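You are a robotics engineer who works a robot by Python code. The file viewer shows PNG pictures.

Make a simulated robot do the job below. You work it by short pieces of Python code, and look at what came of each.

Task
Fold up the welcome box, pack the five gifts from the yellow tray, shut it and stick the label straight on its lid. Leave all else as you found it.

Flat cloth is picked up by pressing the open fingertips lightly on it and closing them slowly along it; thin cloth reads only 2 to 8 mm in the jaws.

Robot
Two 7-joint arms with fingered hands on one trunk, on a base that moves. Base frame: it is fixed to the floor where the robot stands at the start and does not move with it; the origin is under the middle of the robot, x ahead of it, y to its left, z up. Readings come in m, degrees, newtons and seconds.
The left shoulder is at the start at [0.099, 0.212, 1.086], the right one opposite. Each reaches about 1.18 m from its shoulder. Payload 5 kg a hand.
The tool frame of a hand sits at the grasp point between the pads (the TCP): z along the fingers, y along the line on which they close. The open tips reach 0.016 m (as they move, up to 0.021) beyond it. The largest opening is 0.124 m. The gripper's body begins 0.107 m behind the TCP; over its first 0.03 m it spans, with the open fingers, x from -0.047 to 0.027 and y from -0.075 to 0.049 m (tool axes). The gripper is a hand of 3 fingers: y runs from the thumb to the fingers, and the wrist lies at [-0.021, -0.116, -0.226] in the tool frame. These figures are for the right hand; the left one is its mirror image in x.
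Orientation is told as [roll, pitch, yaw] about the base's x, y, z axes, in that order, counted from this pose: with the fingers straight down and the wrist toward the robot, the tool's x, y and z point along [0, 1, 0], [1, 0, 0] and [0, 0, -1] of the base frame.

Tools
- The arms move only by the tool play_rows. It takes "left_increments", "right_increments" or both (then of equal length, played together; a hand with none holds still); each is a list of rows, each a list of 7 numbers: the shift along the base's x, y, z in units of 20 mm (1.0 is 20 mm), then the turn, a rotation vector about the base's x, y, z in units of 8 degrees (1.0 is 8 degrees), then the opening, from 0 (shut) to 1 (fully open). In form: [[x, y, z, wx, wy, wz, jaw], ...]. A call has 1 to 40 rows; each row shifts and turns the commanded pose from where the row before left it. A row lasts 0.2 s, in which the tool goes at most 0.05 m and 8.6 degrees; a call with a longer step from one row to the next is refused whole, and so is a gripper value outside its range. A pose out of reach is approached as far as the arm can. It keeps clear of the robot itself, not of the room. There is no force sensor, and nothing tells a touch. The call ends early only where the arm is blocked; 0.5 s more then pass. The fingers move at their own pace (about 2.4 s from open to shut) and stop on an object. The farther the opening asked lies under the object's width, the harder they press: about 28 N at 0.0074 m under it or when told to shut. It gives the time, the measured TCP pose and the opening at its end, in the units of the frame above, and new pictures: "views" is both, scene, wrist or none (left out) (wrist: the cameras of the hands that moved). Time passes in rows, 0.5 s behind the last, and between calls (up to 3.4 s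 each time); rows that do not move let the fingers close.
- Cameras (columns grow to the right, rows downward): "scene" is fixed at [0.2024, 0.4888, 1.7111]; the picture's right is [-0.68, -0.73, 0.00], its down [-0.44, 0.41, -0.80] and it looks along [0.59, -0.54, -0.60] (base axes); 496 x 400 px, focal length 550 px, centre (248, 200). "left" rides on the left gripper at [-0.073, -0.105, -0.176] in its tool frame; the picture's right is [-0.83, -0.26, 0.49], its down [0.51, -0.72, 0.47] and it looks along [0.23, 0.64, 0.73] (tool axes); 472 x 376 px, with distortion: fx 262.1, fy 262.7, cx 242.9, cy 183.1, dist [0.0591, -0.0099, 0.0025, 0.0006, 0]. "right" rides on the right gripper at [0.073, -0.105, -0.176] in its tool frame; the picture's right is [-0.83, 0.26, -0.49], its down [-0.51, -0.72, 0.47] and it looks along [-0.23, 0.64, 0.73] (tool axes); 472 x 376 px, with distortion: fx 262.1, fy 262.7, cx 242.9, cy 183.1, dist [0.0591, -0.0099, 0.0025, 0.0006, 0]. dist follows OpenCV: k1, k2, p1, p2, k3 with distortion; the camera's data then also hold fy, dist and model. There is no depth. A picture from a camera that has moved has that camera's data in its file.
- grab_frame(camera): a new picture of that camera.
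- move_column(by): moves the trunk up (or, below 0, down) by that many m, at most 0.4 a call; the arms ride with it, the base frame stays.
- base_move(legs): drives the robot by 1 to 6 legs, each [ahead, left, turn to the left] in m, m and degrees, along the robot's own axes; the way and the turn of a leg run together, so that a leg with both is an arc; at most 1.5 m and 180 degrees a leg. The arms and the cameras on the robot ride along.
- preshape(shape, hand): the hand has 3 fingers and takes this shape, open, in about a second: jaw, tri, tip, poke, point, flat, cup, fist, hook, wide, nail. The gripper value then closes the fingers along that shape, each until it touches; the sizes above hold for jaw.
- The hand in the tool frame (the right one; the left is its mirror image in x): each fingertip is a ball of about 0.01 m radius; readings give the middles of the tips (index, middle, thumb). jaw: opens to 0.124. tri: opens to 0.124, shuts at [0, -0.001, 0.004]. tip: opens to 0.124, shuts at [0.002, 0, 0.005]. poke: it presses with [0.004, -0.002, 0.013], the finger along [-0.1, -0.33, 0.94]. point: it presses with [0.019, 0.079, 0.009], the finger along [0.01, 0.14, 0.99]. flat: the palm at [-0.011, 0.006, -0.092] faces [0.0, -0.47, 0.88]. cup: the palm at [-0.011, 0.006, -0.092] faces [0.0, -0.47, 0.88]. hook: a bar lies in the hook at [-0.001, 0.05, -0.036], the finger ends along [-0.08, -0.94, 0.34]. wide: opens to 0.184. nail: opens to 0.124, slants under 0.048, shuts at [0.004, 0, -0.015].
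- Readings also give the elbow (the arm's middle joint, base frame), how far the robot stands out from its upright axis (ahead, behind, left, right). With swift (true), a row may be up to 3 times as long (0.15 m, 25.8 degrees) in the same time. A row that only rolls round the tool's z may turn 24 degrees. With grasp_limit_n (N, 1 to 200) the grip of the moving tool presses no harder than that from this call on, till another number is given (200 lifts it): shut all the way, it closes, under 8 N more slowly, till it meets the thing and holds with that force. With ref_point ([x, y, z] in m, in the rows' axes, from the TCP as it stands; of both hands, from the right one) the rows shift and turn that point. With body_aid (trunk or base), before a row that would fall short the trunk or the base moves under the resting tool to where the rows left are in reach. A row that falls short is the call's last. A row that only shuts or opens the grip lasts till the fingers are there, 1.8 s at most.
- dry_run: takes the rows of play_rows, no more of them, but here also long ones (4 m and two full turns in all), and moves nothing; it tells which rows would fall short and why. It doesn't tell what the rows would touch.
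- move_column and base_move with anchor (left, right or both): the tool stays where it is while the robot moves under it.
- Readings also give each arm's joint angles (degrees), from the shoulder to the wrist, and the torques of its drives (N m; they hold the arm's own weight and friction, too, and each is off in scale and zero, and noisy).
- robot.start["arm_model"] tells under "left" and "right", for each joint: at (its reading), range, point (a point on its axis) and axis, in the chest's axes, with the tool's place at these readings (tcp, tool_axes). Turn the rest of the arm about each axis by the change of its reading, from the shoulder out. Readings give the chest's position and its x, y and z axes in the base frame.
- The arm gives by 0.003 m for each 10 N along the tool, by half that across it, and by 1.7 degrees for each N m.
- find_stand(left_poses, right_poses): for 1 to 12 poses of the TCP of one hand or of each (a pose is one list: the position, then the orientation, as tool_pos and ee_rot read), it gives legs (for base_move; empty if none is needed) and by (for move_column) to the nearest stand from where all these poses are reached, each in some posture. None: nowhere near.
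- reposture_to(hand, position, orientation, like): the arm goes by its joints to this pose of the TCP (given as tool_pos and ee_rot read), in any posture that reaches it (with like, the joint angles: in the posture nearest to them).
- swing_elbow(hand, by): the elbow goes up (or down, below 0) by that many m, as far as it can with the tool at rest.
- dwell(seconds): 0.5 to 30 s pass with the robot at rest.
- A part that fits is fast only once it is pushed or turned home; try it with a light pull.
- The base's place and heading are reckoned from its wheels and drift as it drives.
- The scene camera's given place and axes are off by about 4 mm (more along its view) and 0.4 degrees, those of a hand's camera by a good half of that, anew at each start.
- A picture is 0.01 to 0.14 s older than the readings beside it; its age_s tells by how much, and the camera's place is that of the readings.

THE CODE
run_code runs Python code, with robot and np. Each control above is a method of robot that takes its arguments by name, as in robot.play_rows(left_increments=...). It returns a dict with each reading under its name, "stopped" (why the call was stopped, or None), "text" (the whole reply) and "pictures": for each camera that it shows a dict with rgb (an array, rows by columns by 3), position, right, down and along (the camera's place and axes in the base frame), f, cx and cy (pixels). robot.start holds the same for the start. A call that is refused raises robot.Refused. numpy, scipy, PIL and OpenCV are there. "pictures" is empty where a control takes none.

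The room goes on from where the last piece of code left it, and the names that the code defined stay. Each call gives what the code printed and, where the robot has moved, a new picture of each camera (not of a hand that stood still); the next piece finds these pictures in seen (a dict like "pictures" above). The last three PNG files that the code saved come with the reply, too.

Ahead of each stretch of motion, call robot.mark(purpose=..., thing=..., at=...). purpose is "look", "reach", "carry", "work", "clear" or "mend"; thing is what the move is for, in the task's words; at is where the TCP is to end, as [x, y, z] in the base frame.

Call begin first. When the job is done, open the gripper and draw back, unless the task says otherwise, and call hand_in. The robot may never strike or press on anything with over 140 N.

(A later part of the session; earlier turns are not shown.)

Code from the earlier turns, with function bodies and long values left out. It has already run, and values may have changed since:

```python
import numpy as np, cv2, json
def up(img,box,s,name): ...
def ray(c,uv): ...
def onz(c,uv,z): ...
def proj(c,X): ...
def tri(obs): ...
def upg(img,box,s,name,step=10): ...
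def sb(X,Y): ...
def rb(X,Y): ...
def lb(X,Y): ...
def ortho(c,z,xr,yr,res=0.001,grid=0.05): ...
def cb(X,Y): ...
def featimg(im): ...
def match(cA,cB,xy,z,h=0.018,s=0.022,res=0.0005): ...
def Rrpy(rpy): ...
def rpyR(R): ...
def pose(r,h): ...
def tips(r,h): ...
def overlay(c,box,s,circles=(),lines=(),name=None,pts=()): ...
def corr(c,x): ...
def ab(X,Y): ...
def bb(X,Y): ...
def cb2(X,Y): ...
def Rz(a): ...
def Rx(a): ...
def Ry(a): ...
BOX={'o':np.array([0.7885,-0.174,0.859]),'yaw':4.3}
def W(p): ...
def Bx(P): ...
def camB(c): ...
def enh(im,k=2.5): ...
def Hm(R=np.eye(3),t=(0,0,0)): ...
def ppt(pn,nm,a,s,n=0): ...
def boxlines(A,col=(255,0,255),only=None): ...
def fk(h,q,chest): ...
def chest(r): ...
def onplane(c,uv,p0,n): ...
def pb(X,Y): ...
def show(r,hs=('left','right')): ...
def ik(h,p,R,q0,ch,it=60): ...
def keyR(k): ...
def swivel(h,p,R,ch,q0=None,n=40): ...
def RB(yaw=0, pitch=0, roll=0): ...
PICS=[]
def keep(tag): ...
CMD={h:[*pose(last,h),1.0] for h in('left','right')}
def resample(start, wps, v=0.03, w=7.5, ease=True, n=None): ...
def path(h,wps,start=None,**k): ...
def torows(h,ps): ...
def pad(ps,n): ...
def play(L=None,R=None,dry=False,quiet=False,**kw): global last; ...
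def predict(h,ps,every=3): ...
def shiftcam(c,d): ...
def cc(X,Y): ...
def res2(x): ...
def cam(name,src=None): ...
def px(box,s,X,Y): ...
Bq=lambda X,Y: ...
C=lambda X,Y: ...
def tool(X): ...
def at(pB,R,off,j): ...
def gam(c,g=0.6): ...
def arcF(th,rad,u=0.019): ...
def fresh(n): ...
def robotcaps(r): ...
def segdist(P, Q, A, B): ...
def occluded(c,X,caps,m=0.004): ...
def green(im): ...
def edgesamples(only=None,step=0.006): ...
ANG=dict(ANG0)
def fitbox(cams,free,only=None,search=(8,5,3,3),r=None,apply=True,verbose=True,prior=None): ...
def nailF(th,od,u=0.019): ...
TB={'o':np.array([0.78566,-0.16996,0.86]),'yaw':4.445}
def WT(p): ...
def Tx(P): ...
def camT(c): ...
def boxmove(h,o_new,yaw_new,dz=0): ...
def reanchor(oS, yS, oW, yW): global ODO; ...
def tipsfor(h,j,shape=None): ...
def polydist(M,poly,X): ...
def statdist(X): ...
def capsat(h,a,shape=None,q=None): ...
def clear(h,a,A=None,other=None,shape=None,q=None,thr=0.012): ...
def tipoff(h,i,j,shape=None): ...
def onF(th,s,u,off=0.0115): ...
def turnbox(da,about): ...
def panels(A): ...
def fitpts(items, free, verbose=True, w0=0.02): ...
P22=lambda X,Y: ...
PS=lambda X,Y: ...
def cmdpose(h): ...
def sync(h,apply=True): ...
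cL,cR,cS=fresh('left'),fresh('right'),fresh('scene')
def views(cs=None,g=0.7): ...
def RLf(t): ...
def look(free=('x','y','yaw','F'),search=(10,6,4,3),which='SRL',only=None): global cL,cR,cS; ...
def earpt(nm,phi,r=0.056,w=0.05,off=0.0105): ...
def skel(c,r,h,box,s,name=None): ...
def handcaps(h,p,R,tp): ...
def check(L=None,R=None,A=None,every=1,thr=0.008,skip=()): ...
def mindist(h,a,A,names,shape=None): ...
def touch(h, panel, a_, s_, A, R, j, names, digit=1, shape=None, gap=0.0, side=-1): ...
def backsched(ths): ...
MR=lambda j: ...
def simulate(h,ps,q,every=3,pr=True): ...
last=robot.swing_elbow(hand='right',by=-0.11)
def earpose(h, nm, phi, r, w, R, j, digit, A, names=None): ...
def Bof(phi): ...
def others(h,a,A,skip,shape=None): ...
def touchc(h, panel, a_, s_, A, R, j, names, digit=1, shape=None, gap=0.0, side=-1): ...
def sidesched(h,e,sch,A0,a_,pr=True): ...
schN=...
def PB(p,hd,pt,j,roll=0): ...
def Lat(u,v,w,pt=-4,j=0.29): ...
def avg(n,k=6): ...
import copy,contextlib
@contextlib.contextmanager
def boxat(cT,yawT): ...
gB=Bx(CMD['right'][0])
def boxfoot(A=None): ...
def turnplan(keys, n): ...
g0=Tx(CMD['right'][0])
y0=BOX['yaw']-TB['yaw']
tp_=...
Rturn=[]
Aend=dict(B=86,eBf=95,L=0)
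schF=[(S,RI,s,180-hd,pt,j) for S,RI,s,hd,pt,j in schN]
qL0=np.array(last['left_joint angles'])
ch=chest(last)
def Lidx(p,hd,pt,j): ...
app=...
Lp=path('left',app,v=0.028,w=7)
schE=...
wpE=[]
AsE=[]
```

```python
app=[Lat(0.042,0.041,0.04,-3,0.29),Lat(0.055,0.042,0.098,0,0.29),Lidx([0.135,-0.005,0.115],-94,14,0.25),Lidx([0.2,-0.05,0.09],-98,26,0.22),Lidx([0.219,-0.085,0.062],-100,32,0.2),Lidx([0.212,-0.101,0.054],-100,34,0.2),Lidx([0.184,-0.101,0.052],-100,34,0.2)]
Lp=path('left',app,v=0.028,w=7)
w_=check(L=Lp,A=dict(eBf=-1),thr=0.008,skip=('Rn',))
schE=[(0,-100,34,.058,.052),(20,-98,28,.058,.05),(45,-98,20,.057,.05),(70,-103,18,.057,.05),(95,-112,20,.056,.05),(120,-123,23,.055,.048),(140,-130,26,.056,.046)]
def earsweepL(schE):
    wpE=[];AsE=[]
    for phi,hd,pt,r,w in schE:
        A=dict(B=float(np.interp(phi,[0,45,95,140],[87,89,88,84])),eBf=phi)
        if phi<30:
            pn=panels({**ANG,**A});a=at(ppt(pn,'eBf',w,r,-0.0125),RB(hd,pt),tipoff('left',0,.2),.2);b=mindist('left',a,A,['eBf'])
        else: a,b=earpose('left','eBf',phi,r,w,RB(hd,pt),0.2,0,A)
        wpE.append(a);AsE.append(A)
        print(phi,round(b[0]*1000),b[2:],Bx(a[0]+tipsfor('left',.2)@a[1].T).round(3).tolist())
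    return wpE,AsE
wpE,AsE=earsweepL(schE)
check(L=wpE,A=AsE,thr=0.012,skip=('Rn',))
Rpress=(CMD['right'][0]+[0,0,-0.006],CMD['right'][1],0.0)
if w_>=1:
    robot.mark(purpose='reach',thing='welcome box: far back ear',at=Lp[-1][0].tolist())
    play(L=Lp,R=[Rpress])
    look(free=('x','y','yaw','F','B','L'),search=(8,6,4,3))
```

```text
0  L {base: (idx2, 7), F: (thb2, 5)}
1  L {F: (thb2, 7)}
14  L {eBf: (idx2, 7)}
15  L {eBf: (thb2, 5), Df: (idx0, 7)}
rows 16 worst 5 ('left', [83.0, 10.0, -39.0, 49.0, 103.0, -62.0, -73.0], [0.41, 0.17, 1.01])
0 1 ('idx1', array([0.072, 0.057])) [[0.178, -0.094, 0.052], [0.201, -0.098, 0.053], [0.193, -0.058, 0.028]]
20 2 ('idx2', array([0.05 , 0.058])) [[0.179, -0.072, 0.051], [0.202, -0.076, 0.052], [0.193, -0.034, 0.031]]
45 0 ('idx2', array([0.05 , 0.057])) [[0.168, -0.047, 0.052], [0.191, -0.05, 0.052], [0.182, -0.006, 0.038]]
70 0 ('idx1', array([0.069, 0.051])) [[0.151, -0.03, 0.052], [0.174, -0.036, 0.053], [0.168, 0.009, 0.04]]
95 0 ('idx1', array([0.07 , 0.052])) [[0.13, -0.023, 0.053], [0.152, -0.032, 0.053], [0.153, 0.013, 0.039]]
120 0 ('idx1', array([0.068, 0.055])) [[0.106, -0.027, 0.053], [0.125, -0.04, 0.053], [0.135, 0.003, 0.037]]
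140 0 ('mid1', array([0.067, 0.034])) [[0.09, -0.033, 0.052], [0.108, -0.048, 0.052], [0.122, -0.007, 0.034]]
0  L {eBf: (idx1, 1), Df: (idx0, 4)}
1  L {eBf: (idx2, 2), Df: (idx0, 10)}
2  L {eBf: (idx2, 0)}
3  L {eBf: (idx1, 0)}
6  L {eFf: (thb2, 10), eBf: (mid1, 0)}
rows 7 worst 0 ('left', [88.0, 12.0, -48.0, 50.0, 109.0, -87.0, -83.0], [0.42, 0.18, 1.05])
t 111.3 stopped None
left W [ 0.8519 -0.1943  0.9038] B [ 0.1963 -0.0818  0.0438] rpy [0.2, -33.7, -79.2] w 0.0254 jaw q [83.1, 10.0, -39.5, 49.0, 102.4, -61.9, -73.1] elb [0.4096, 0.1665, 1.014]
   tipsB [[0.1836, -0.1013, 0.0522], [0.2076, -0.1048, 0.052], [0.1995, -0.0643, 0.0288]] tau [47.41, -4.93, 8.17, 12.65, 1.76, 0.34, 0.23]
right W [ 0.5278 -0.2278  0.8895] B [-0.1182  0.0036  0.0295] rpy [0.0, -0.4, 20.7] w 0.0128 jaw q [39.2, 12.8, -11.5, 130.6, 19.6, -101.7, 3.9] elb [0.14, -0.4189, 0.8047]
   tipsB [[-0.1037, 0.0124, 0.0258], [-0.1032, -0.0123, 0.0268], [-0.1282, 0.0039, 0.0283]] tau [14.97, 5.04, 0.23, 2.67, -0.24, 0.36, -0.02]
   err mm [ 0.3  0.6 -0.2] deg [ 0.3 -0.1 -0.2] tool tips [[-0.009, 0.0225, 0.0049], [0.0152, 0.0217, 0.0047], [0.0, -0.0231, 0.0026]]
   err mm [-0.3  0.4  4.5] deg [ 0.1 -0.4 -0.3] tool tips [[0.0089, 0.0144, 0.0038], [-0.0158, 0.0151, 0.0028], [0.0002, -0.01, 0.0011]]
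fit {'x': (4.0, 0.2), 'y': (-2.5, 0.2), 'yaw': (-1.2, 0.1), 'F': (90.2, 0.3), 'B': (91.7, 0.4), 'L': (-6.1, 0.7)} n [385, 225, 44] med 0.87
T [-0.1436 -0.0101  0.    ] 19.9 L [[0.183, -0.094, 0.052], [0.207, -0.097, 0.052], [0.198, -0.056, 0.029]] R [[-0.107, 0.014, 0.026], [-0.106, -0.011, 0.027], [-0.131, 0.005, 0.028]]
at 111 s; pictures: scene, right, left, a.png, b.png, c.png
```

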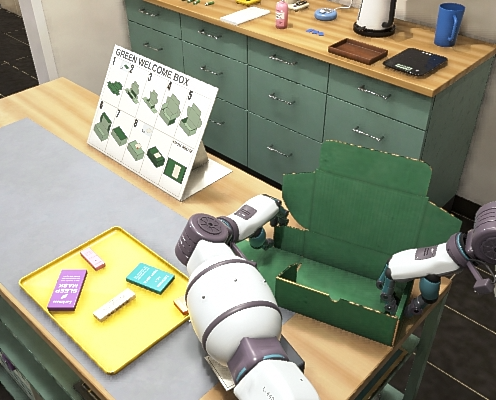

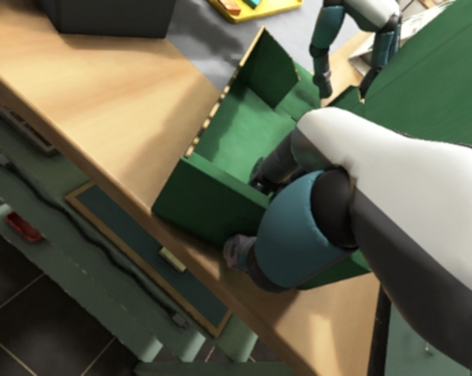

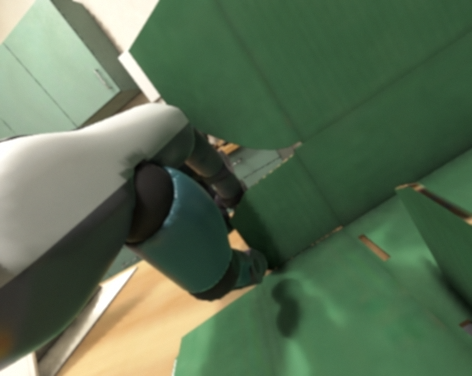

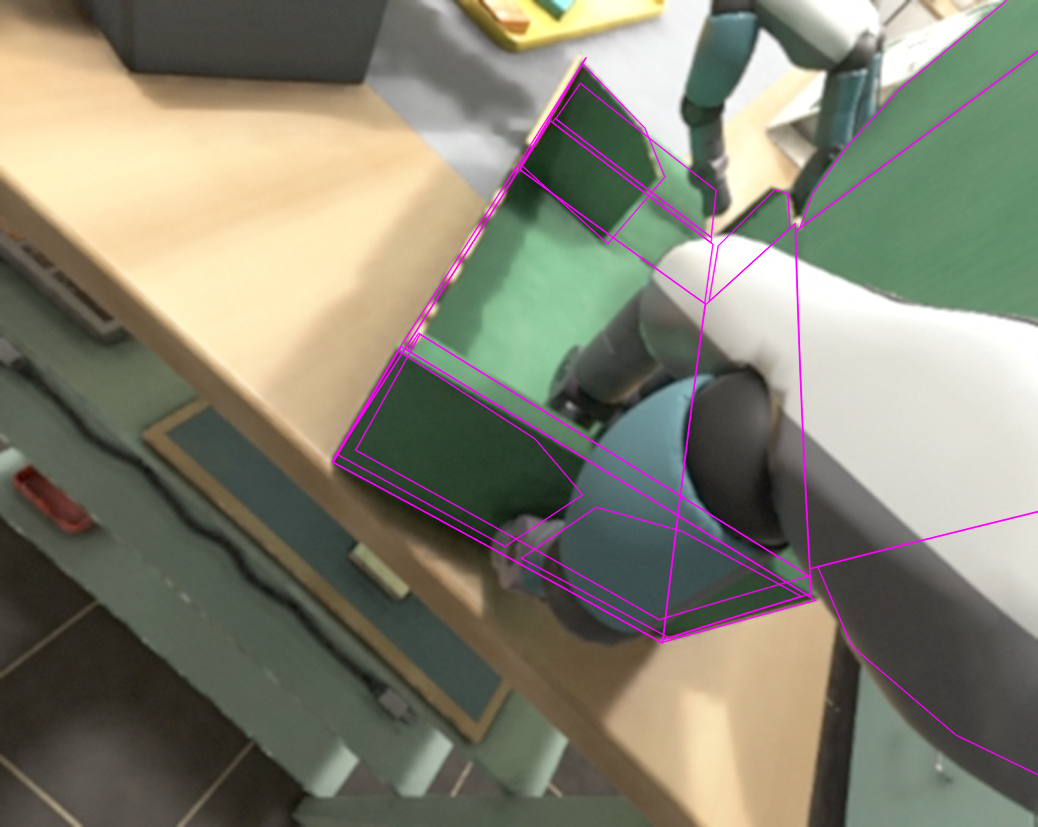

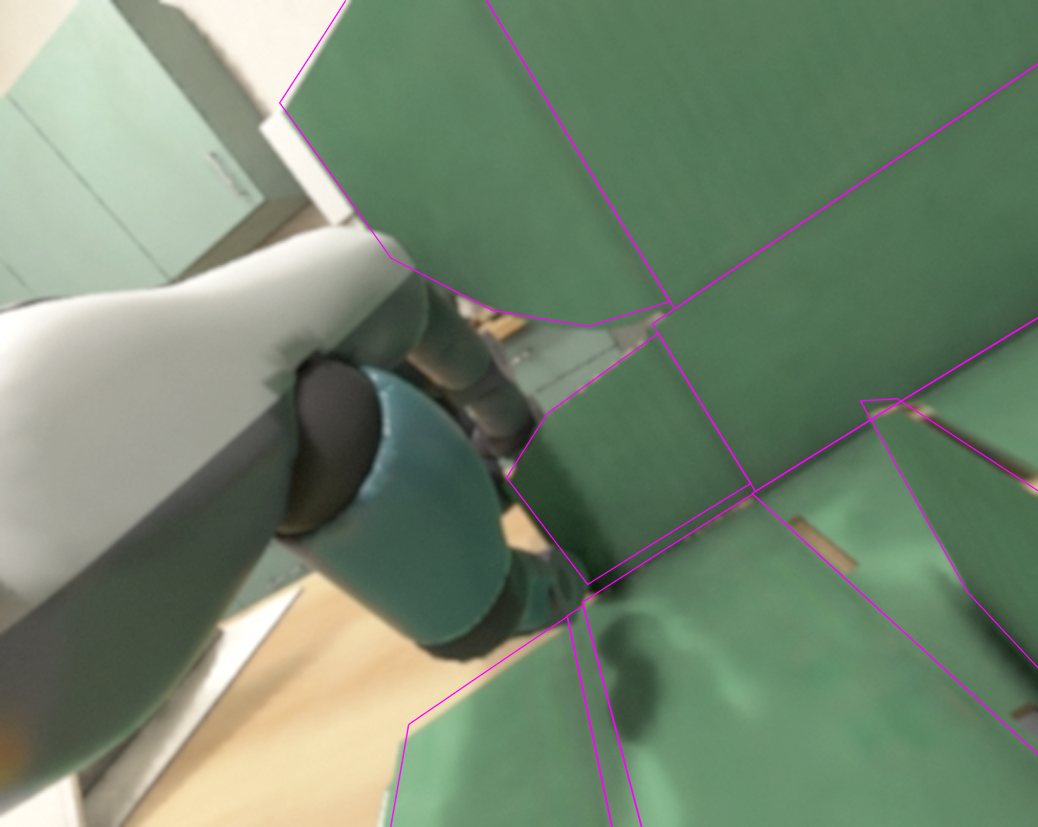

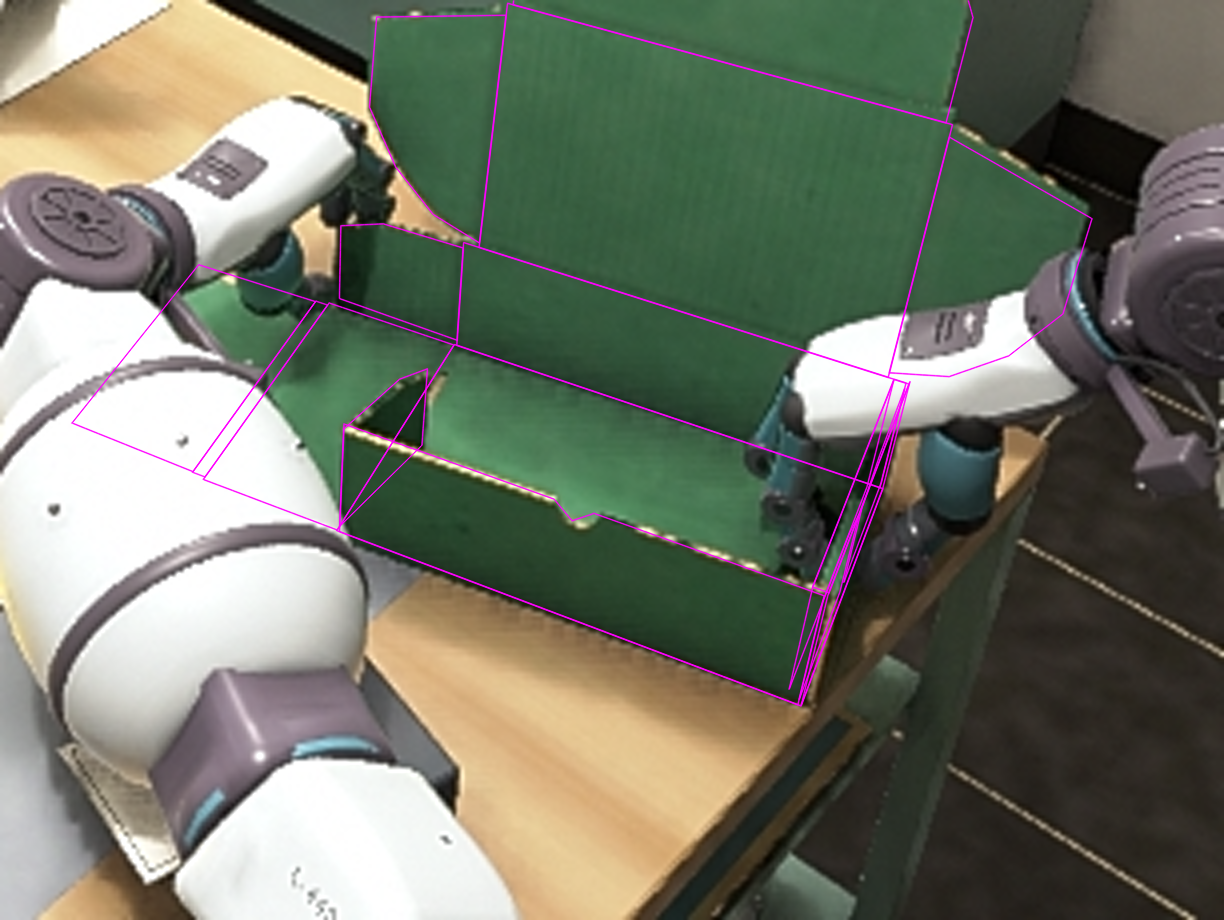

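```python
ANG.update(B=86,L=0.5)
fitbox([cS,cR],['x','y','yaw','F','B','L'],search=(8,6,4,3))
print(Tx(BOX['o']),BOX['yaw'])
oS,yS=BOX['o'].copy(),BOX['yaw']
o,y,A=fitbox([cL],['x','y','z','yaw','eBf','eFf'],search=(10,8,6,4,3),apply=False)
print(Bx(o),y-yS, clear('left',tuple(CMD['left']),q=np.array(last['left_joint angles']),thr=0.05))
o0=BOX['o'].copy();BOX['o']=o;BOX['yaw']=y;print('tips by L cam',Bx(tips(last,'left')).round(4));overlay(gam(cL,.7),(0,0,472,376),2.2,lines=boxlines(A),name='a.png');BOX['o'],BOX['yaw']=oS,yS
print('tips by S,R',Bx(tips(last,'left')).round(4))
```

```text
fit {'x': (-0.3, 0.2), 'y': (-0.3, 0.2), 'yaw': (-0.0, 0.1), 'F': (90.1, 0.3), 'B': (91.8, 0.4), 'L': (-6.0, 0.7)} n [384, 222] med 0.8
[-0.14387012 -0.01031062  0.        ] 19.850960925428343
fit {'x': (0.9, 0.4), 'y': (0.9, 1.1), 'z': (-2.9, 0.3), 'yaw': (0.3, 0.3), 'eBf': (-2.7, 1.4), 'eFf': (101.5, 50.0)} n [70] med 1.21
[ 0.00114069  0.00052988 -0.00294631] 0.2589875510360038 {'table': ('thb2', 18), 'dispenser': ('fore', 26), 'label': ('fore', 24), 'eBf': ('idx2', 4), 'Df': ('idx0', 6), 'Sf': ('thb2', 16), 'Rf': ('thb2', 16), 'If': ('thb2', 17)}
tips by L cam [[ 0.1817 -0.0948  0.0551]
 [ 0.2057 -0.0979  0.0549]
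 [ 0.1969 -0.0575  0.0318]]
tips by S,R [[ 0.1832 -0.0934  0.0522]
 [ 0.2073 -0.0964  0.052 ]
 [ 0.1983 -0.0561  0.0288]]
at 111 s; pictures: a.png
```

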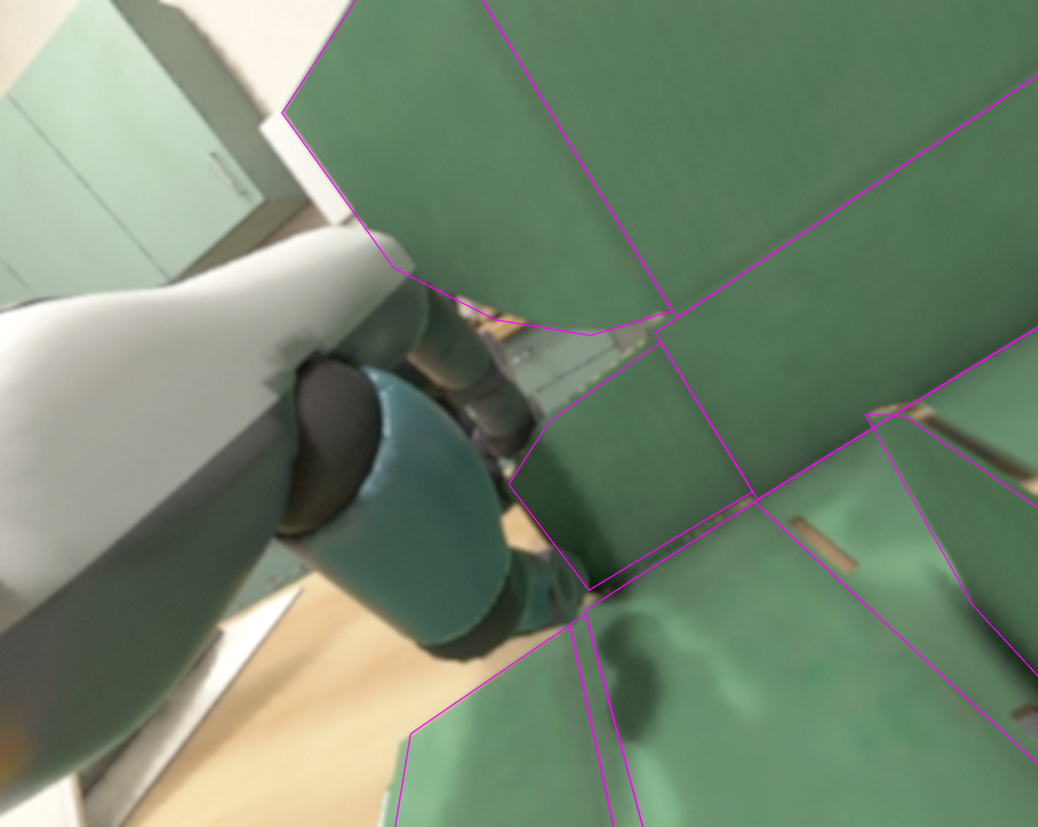

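```python
o,y,A=fitbox([cS,cR,cL],['x','y','yaw','F','B','L','pitch','roll','lift'],search=(6,4,3,3),apply=False)
print(Tx(o),y)
up(gam(avg('scene',4),0.7)['rgb'],(260,250,420,360),7,'a.png')
overlay(gam(cS,0.7),(260,250,420,360),7,lines=boxlines(ANG),name='b.png')
```

```text
fit {'x': (0.1, 0.2), 'y': (0.2, 0.2), 'yaw': (0.1, 0.1), 'F': (91.4, 0.2), 'B': (90.4, 0.5), 'L': (-5.1, 0.8), 'pitch': (0.3, 0.1), 'roll': (-0.3, 0.2), 'lift': (-1.3, 0.2)} n [377, 224, 57] med 0.85
[-0.1437062  -0.01008998  0.        ] 19.94039070320197
at 111 s; pictures: a.png, b.png
```

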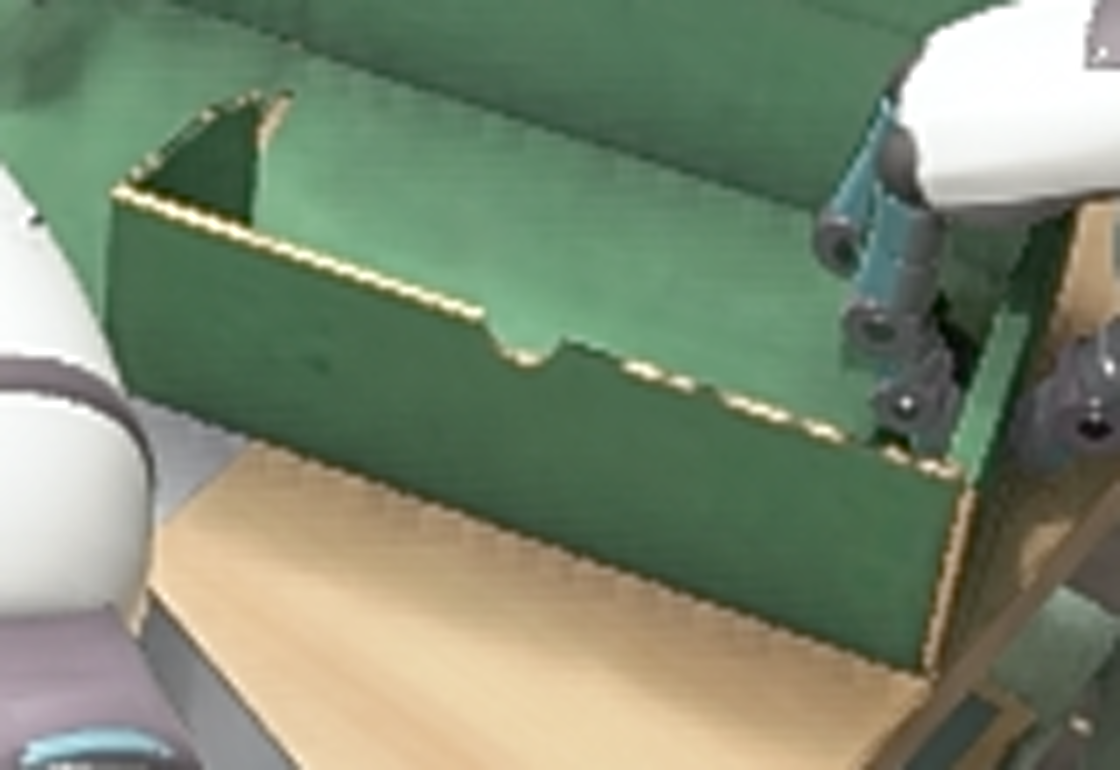

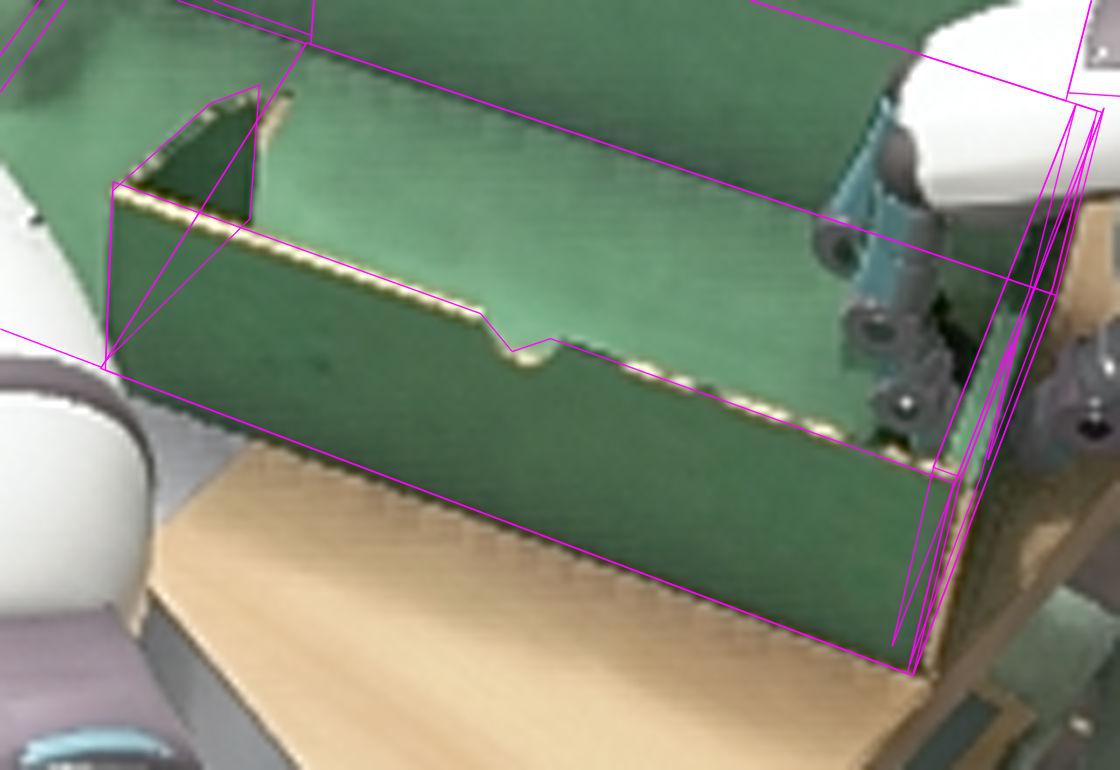

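```python
BOX['o']=WT([-0.1468,-0.0074,0]);BOX['yaw']=20.9;ANG.update(B=86,L=0.5,F=90)
print(Bx(tips(last,'left')).round(4))
wpE,AsE=earsweepL(schE)
Lp=path('left',wpE,v=0.017,w=6);print(len(Lp))
robot.mark(purpose='work',thing='welcome box: far back ear',at=Lp[-1][0].tolist())
play(L=Lp)
ANG.update(eBf=136,B=85)
look(free=None)
```

```text
[[ 0.1835 -0.1004  0.0522]
 [ 0.2074 -0.1038  0.052 ]
 [ 0.1992 -0.0634  0.0288]]
0 1 ('idx1', array([0.072, 0.057])) [[0.178, -0.094, 0.052], [0.201, -0.098, 0.053], [0.193, -0.058, 0.028]]
20 2 ('idx2', array([0.05 , 0.058])) [[0.179, -0.072, 0.051], [0.202, -0.076, 0.052], [0.193, -0.034, 0.031]]
45 0 ('idx2', array([0.05 , 0.057])) [[0.168, -0.047, 0.052], [0.191, -0.05, 0.052], [0.182, -0.006, 0.038]]
70 0 ('idx1', array([0.069, 0.051])) [[0.151, -0.03, 0.052], [0.174, -0.036, 0.053], [0.168, 0.009, 0.04]]
95 0 ('idx1', array([0.07 , 0.052])) [[0.13, -0.023, 0.053], [0.152, -0.032, 0.053], [0.153, 0.013, 0.039]]
120 0 ('idx1', array([0.068, 0.055])) [[0.106, -0.027, 0.053], [0.125, -0.04, 0.053], [0.135, 0.003, 0.037]]
140 0 ('mid1', array([0.067, 0.034])) [[0.09, -0.033, 0.052], [0.108, -0.048, 0.052], [0.122, -0.007, 0.034]]
11
t 113.8 stopped None
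left W [ 0.7508 -0.1682  0.907 ] B [ 0.1109 -0.0204  0.047 ] rpy [0.0, -25.9, -109.0] w 0.0245 jaw q [86.8, 11.2, -45.6, 49.4, 106.4, -88.2, -82.7] elb [0.427, 0.1732, 1.0436]
   tipsB [[0.0908, -0.032, 0.052], [0.1101, -0.0465, 0.0522], [0.1235, -0.0053, 0.0346]] tau [46.06, -5.95, 7.53, 11.45, 2.16, -0.22, 0.25]
   err mm [ 0.6  1.4 -0.1] deg [ 0.1 -0.   0.1] tool tips [[-0.008, 0.0218, 0.005], [0.0161, 0.0208, 0.0043], [0.0, -0.0231, 0.0026]]
T [-0.1468 -0.0074  0.    ] 20.9 L [[0.091, -0.032, 0.052], [0.11, -0.047, 0.052], [0.124, -0.005, 0.035]] R [[-0.105, 0.012, 0.027], [-0.105, -0.013, 0.028], [-0.129, 0.003, 0.029]]
at 114 s; pictures: scene, left, a.png, b.png, c.png
```

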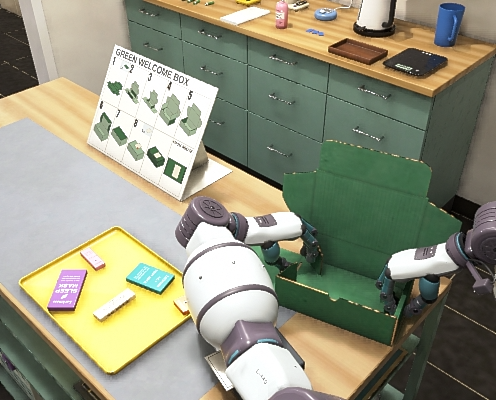

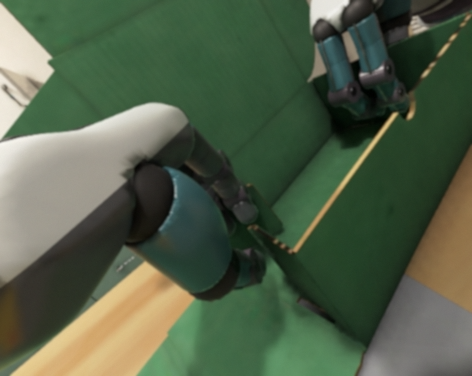

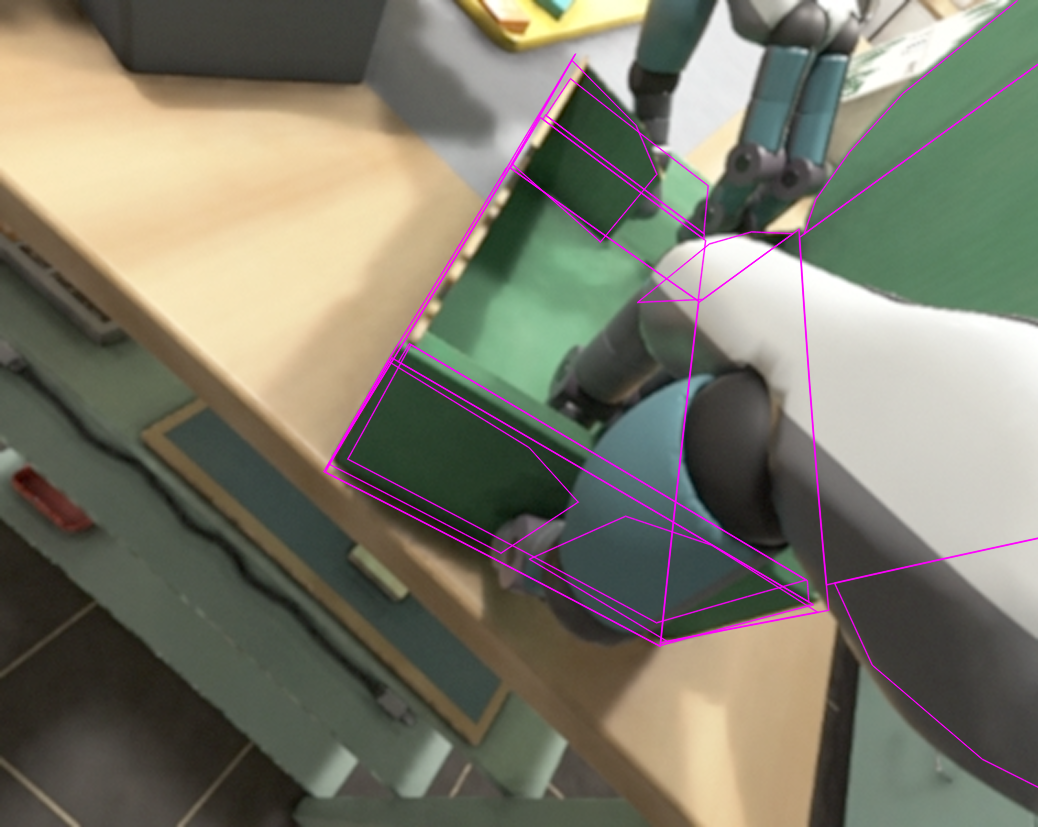

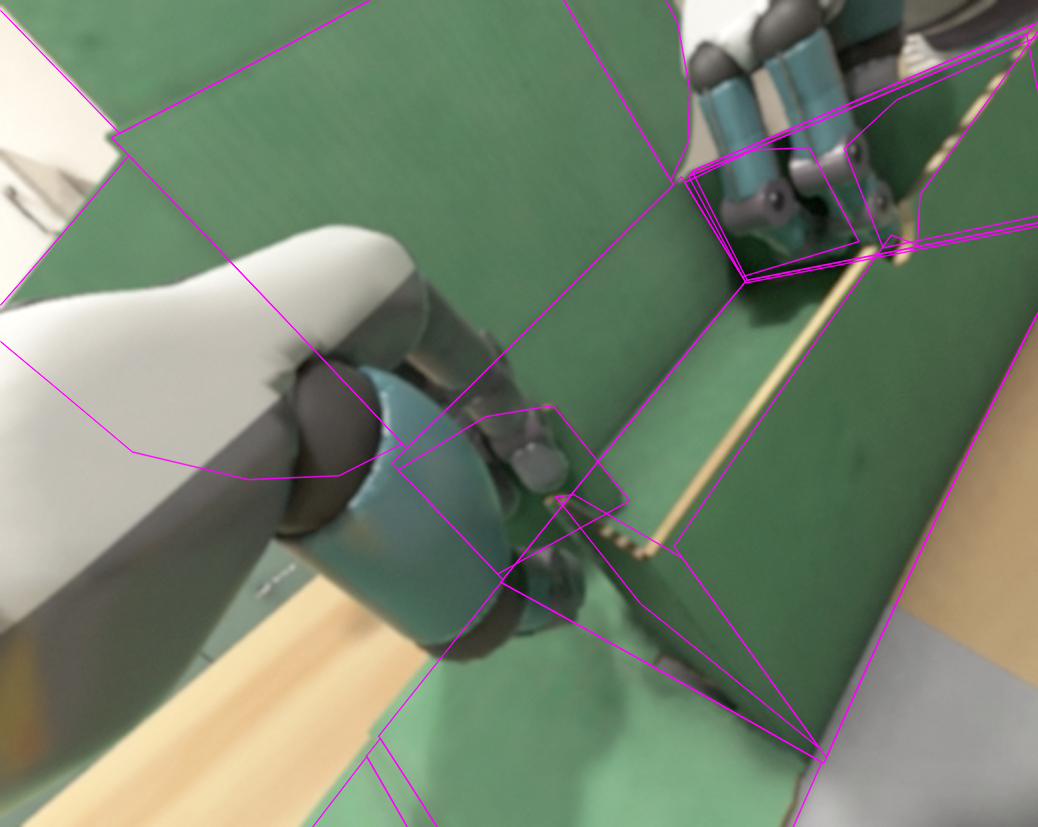

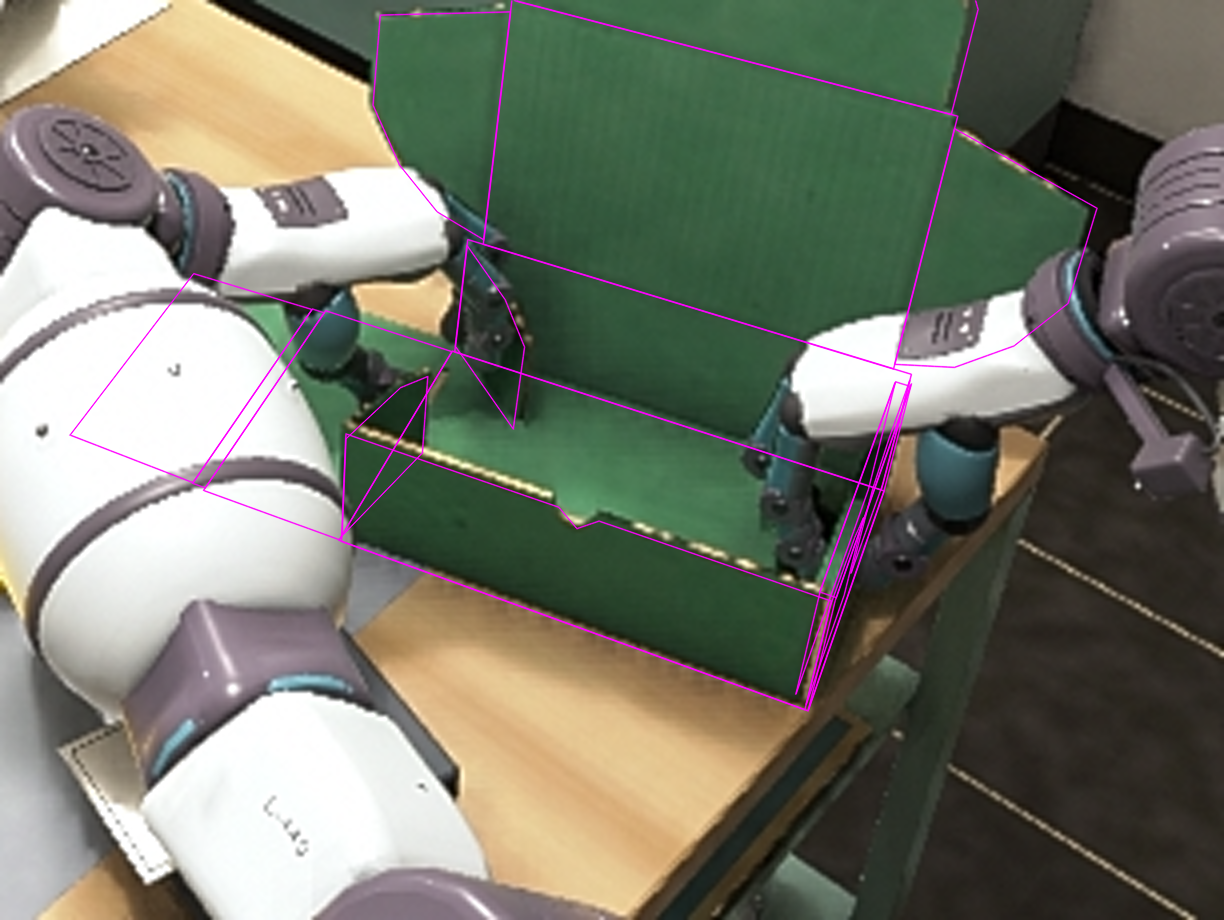

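```python
wd=[Lidx([0.118,-0.027,0.054],-122,22,0.2),Lidx([0.15,-0.015,0.07],-112,20,0.2),Lidx([0.165,0.02,0.125],-100,22,0.22),Lidx([0.15,0.09,0.17],-90,26,0.25)]
Lp=path('left',wd,v=0.03,w=7)
check(L=Lp,A=lambda i:dict(eBf=[130,115,97,95][min(i,3)]),thr=0.012,skip=('Rn',))
robot.mark(purpose='clear',thing='welcome box: far back ear',at=Lp[-1][0].tolist())
play(L=Lp)
ANG.update(eBf=96,B=86)
look(free=None)
o,y,A=fitbox([cS,cR,cL],['x','y','yaw','F','B','L','eBf','eFf'],search=(4,3,3),apply=False)
```

```text
0  L {eBf: (mid1, 4)}
1  L {eBf: (idx1, 11)}
rows 9 worst 4 ('left', [78.0, 36.0, -39.0, 89.0, 95.0, -60.0, -39.0], [0.33, 0.37, 1.03])
t 116.1 stopped None
left W [ 0.7456 -0.0267  1.0222] B [0.1566 0.1136 0.1622] rpy [0.0, -25.8, -69.1] w 0.0315 jaw q [78.3, 36.7, -39.5, 89.8, 94.9, -60.1, -39.0] elb [0.3297, 0.3743, 1.0279]
   tipsB [[0.1491, 0.0888, 0.1689], [0.1723, 0.0886, 0.1683], [0.1564, 0.136, 0.1478]] tau [39.63, 5.08, 14.17, 8.32, 1.05, 1.47, 0.28]
   err mm [-1.5 -1.  -1.5] deg [0.2 0.1 0. ] tool tips [[-0.0075, 0.0253, 0.0048], [0.0157, 0.0252, 0.0054], [-0.0002, -0.0264, 0.0032]]
T [-0.1468 -0.0074  0.    ] 20.9 L [[0.149, 0.089, 0.169], [0.172, 0.089, 0.168], [0.156, 0.136, 0.148]] R [[-0.105, 0.012, 0.027], [-0.105, -0.013, 0.028], [-0.129, 0.003, 0.029]]
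fit {'x': (4.3, 0.2), 'y': (-1.5, 0.1), 'yaw': (-1.1, 0.0), 'F': (89.6, 0.2), 'B': (86.8, 0.4), 'L': (-0.9, 0.6), 'eBf': (94.6, 0.5), 'eFf': (103.5, 0.6)} n [407, 169, 203] med 0.64
at 116 s; pictures: scene, left, a.png, b.png, c.png
```

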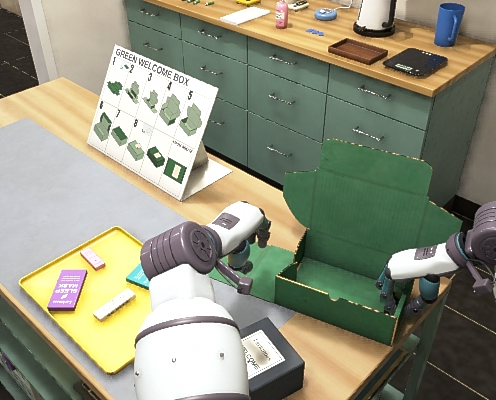

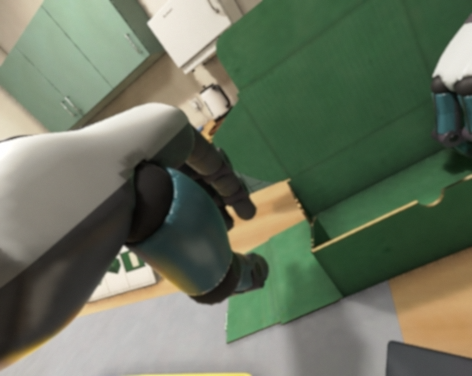

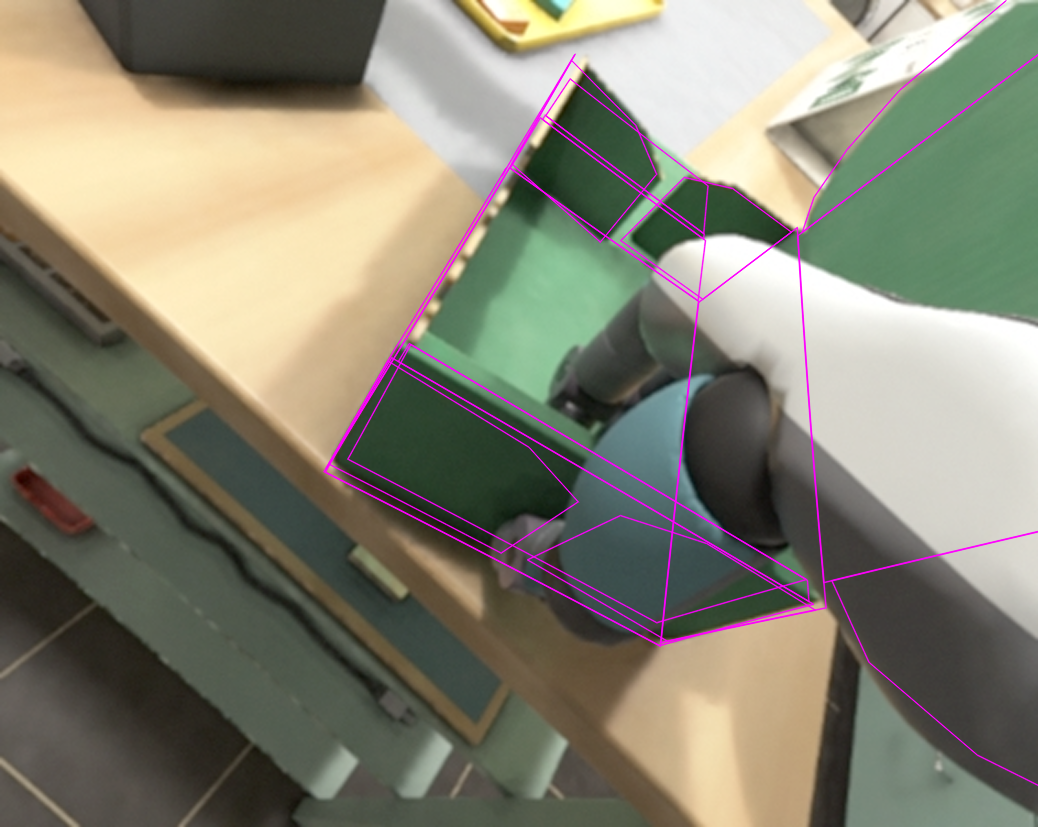

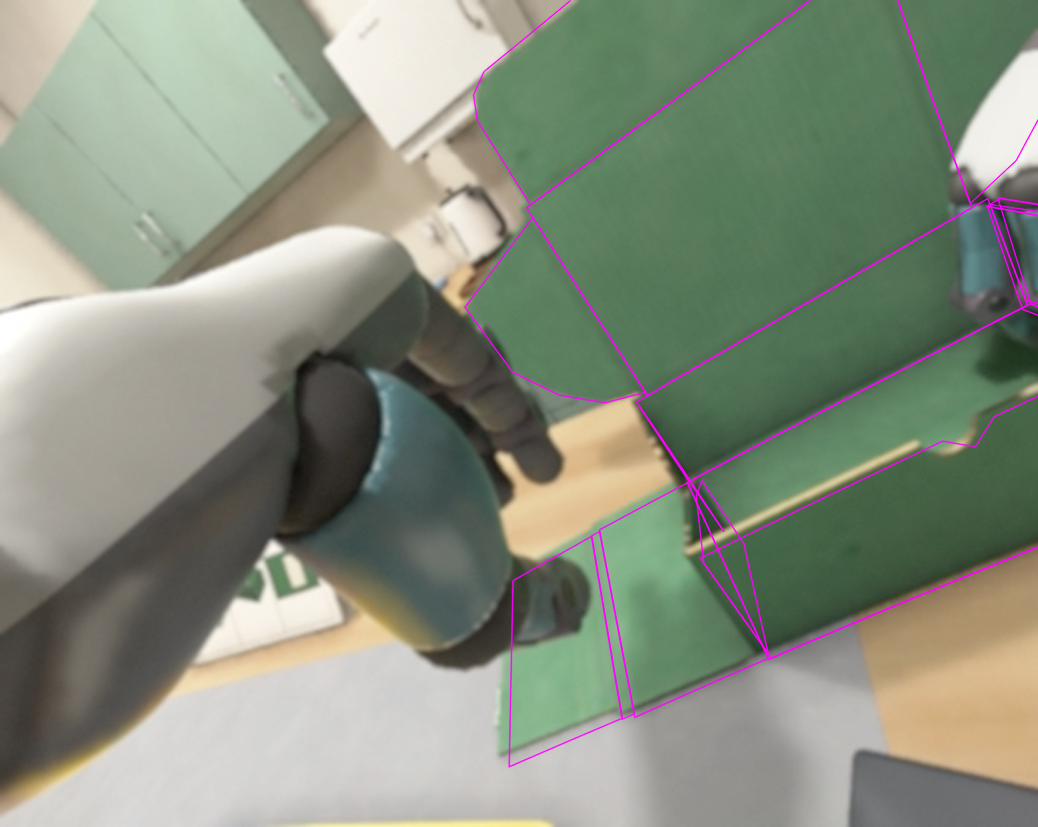

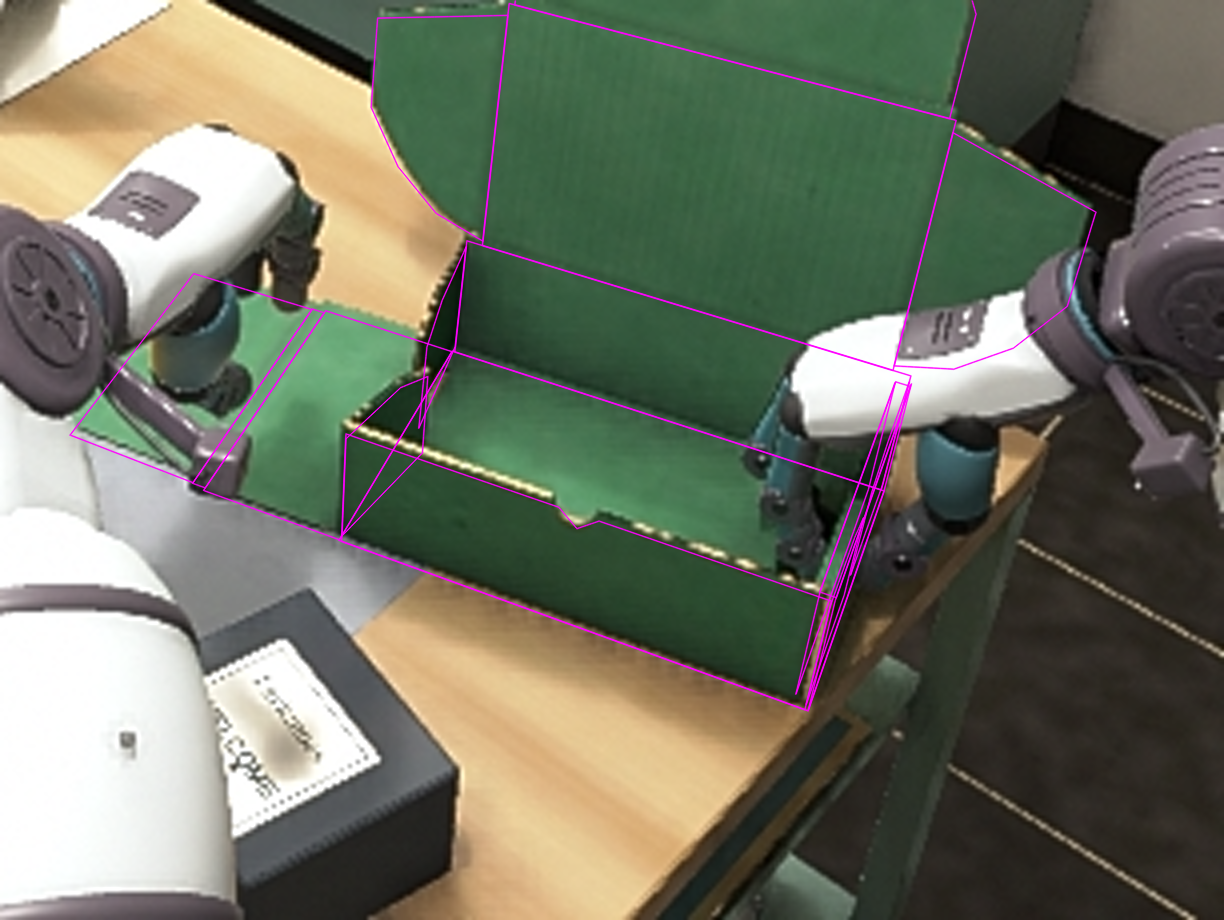

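```python
fitbox([cS,cR,cL],['x','y','yaw','F','B','L','eBf','eFf'],search=(4,3,3))
c=avg('scene',4);up(c['rgb'],(220,300,320,400),8,'a.png')
print(PICS.keys())
```

```text
fit {'x': (4.3, 0.2), 'y': (-1.5, 0.1), 'yaw': (-1.1, 0.0), 'F': (89.6, 0.2), 'B': (86.8, 0.4), 'L': (-0.9, 0.6), 'eBf': (94.6, 0.5), 'eFf': (103.5, 0.6)} n [407, 169, 203] med 0.64
Traceback (most recent call last):
  File "code111", line 4, in <module>
    print(PICS.keys())
          ^^^^^^^^^
AttributeError: 'list' object has no attribute 'keys'
at 116 s; pictures: a.png
```

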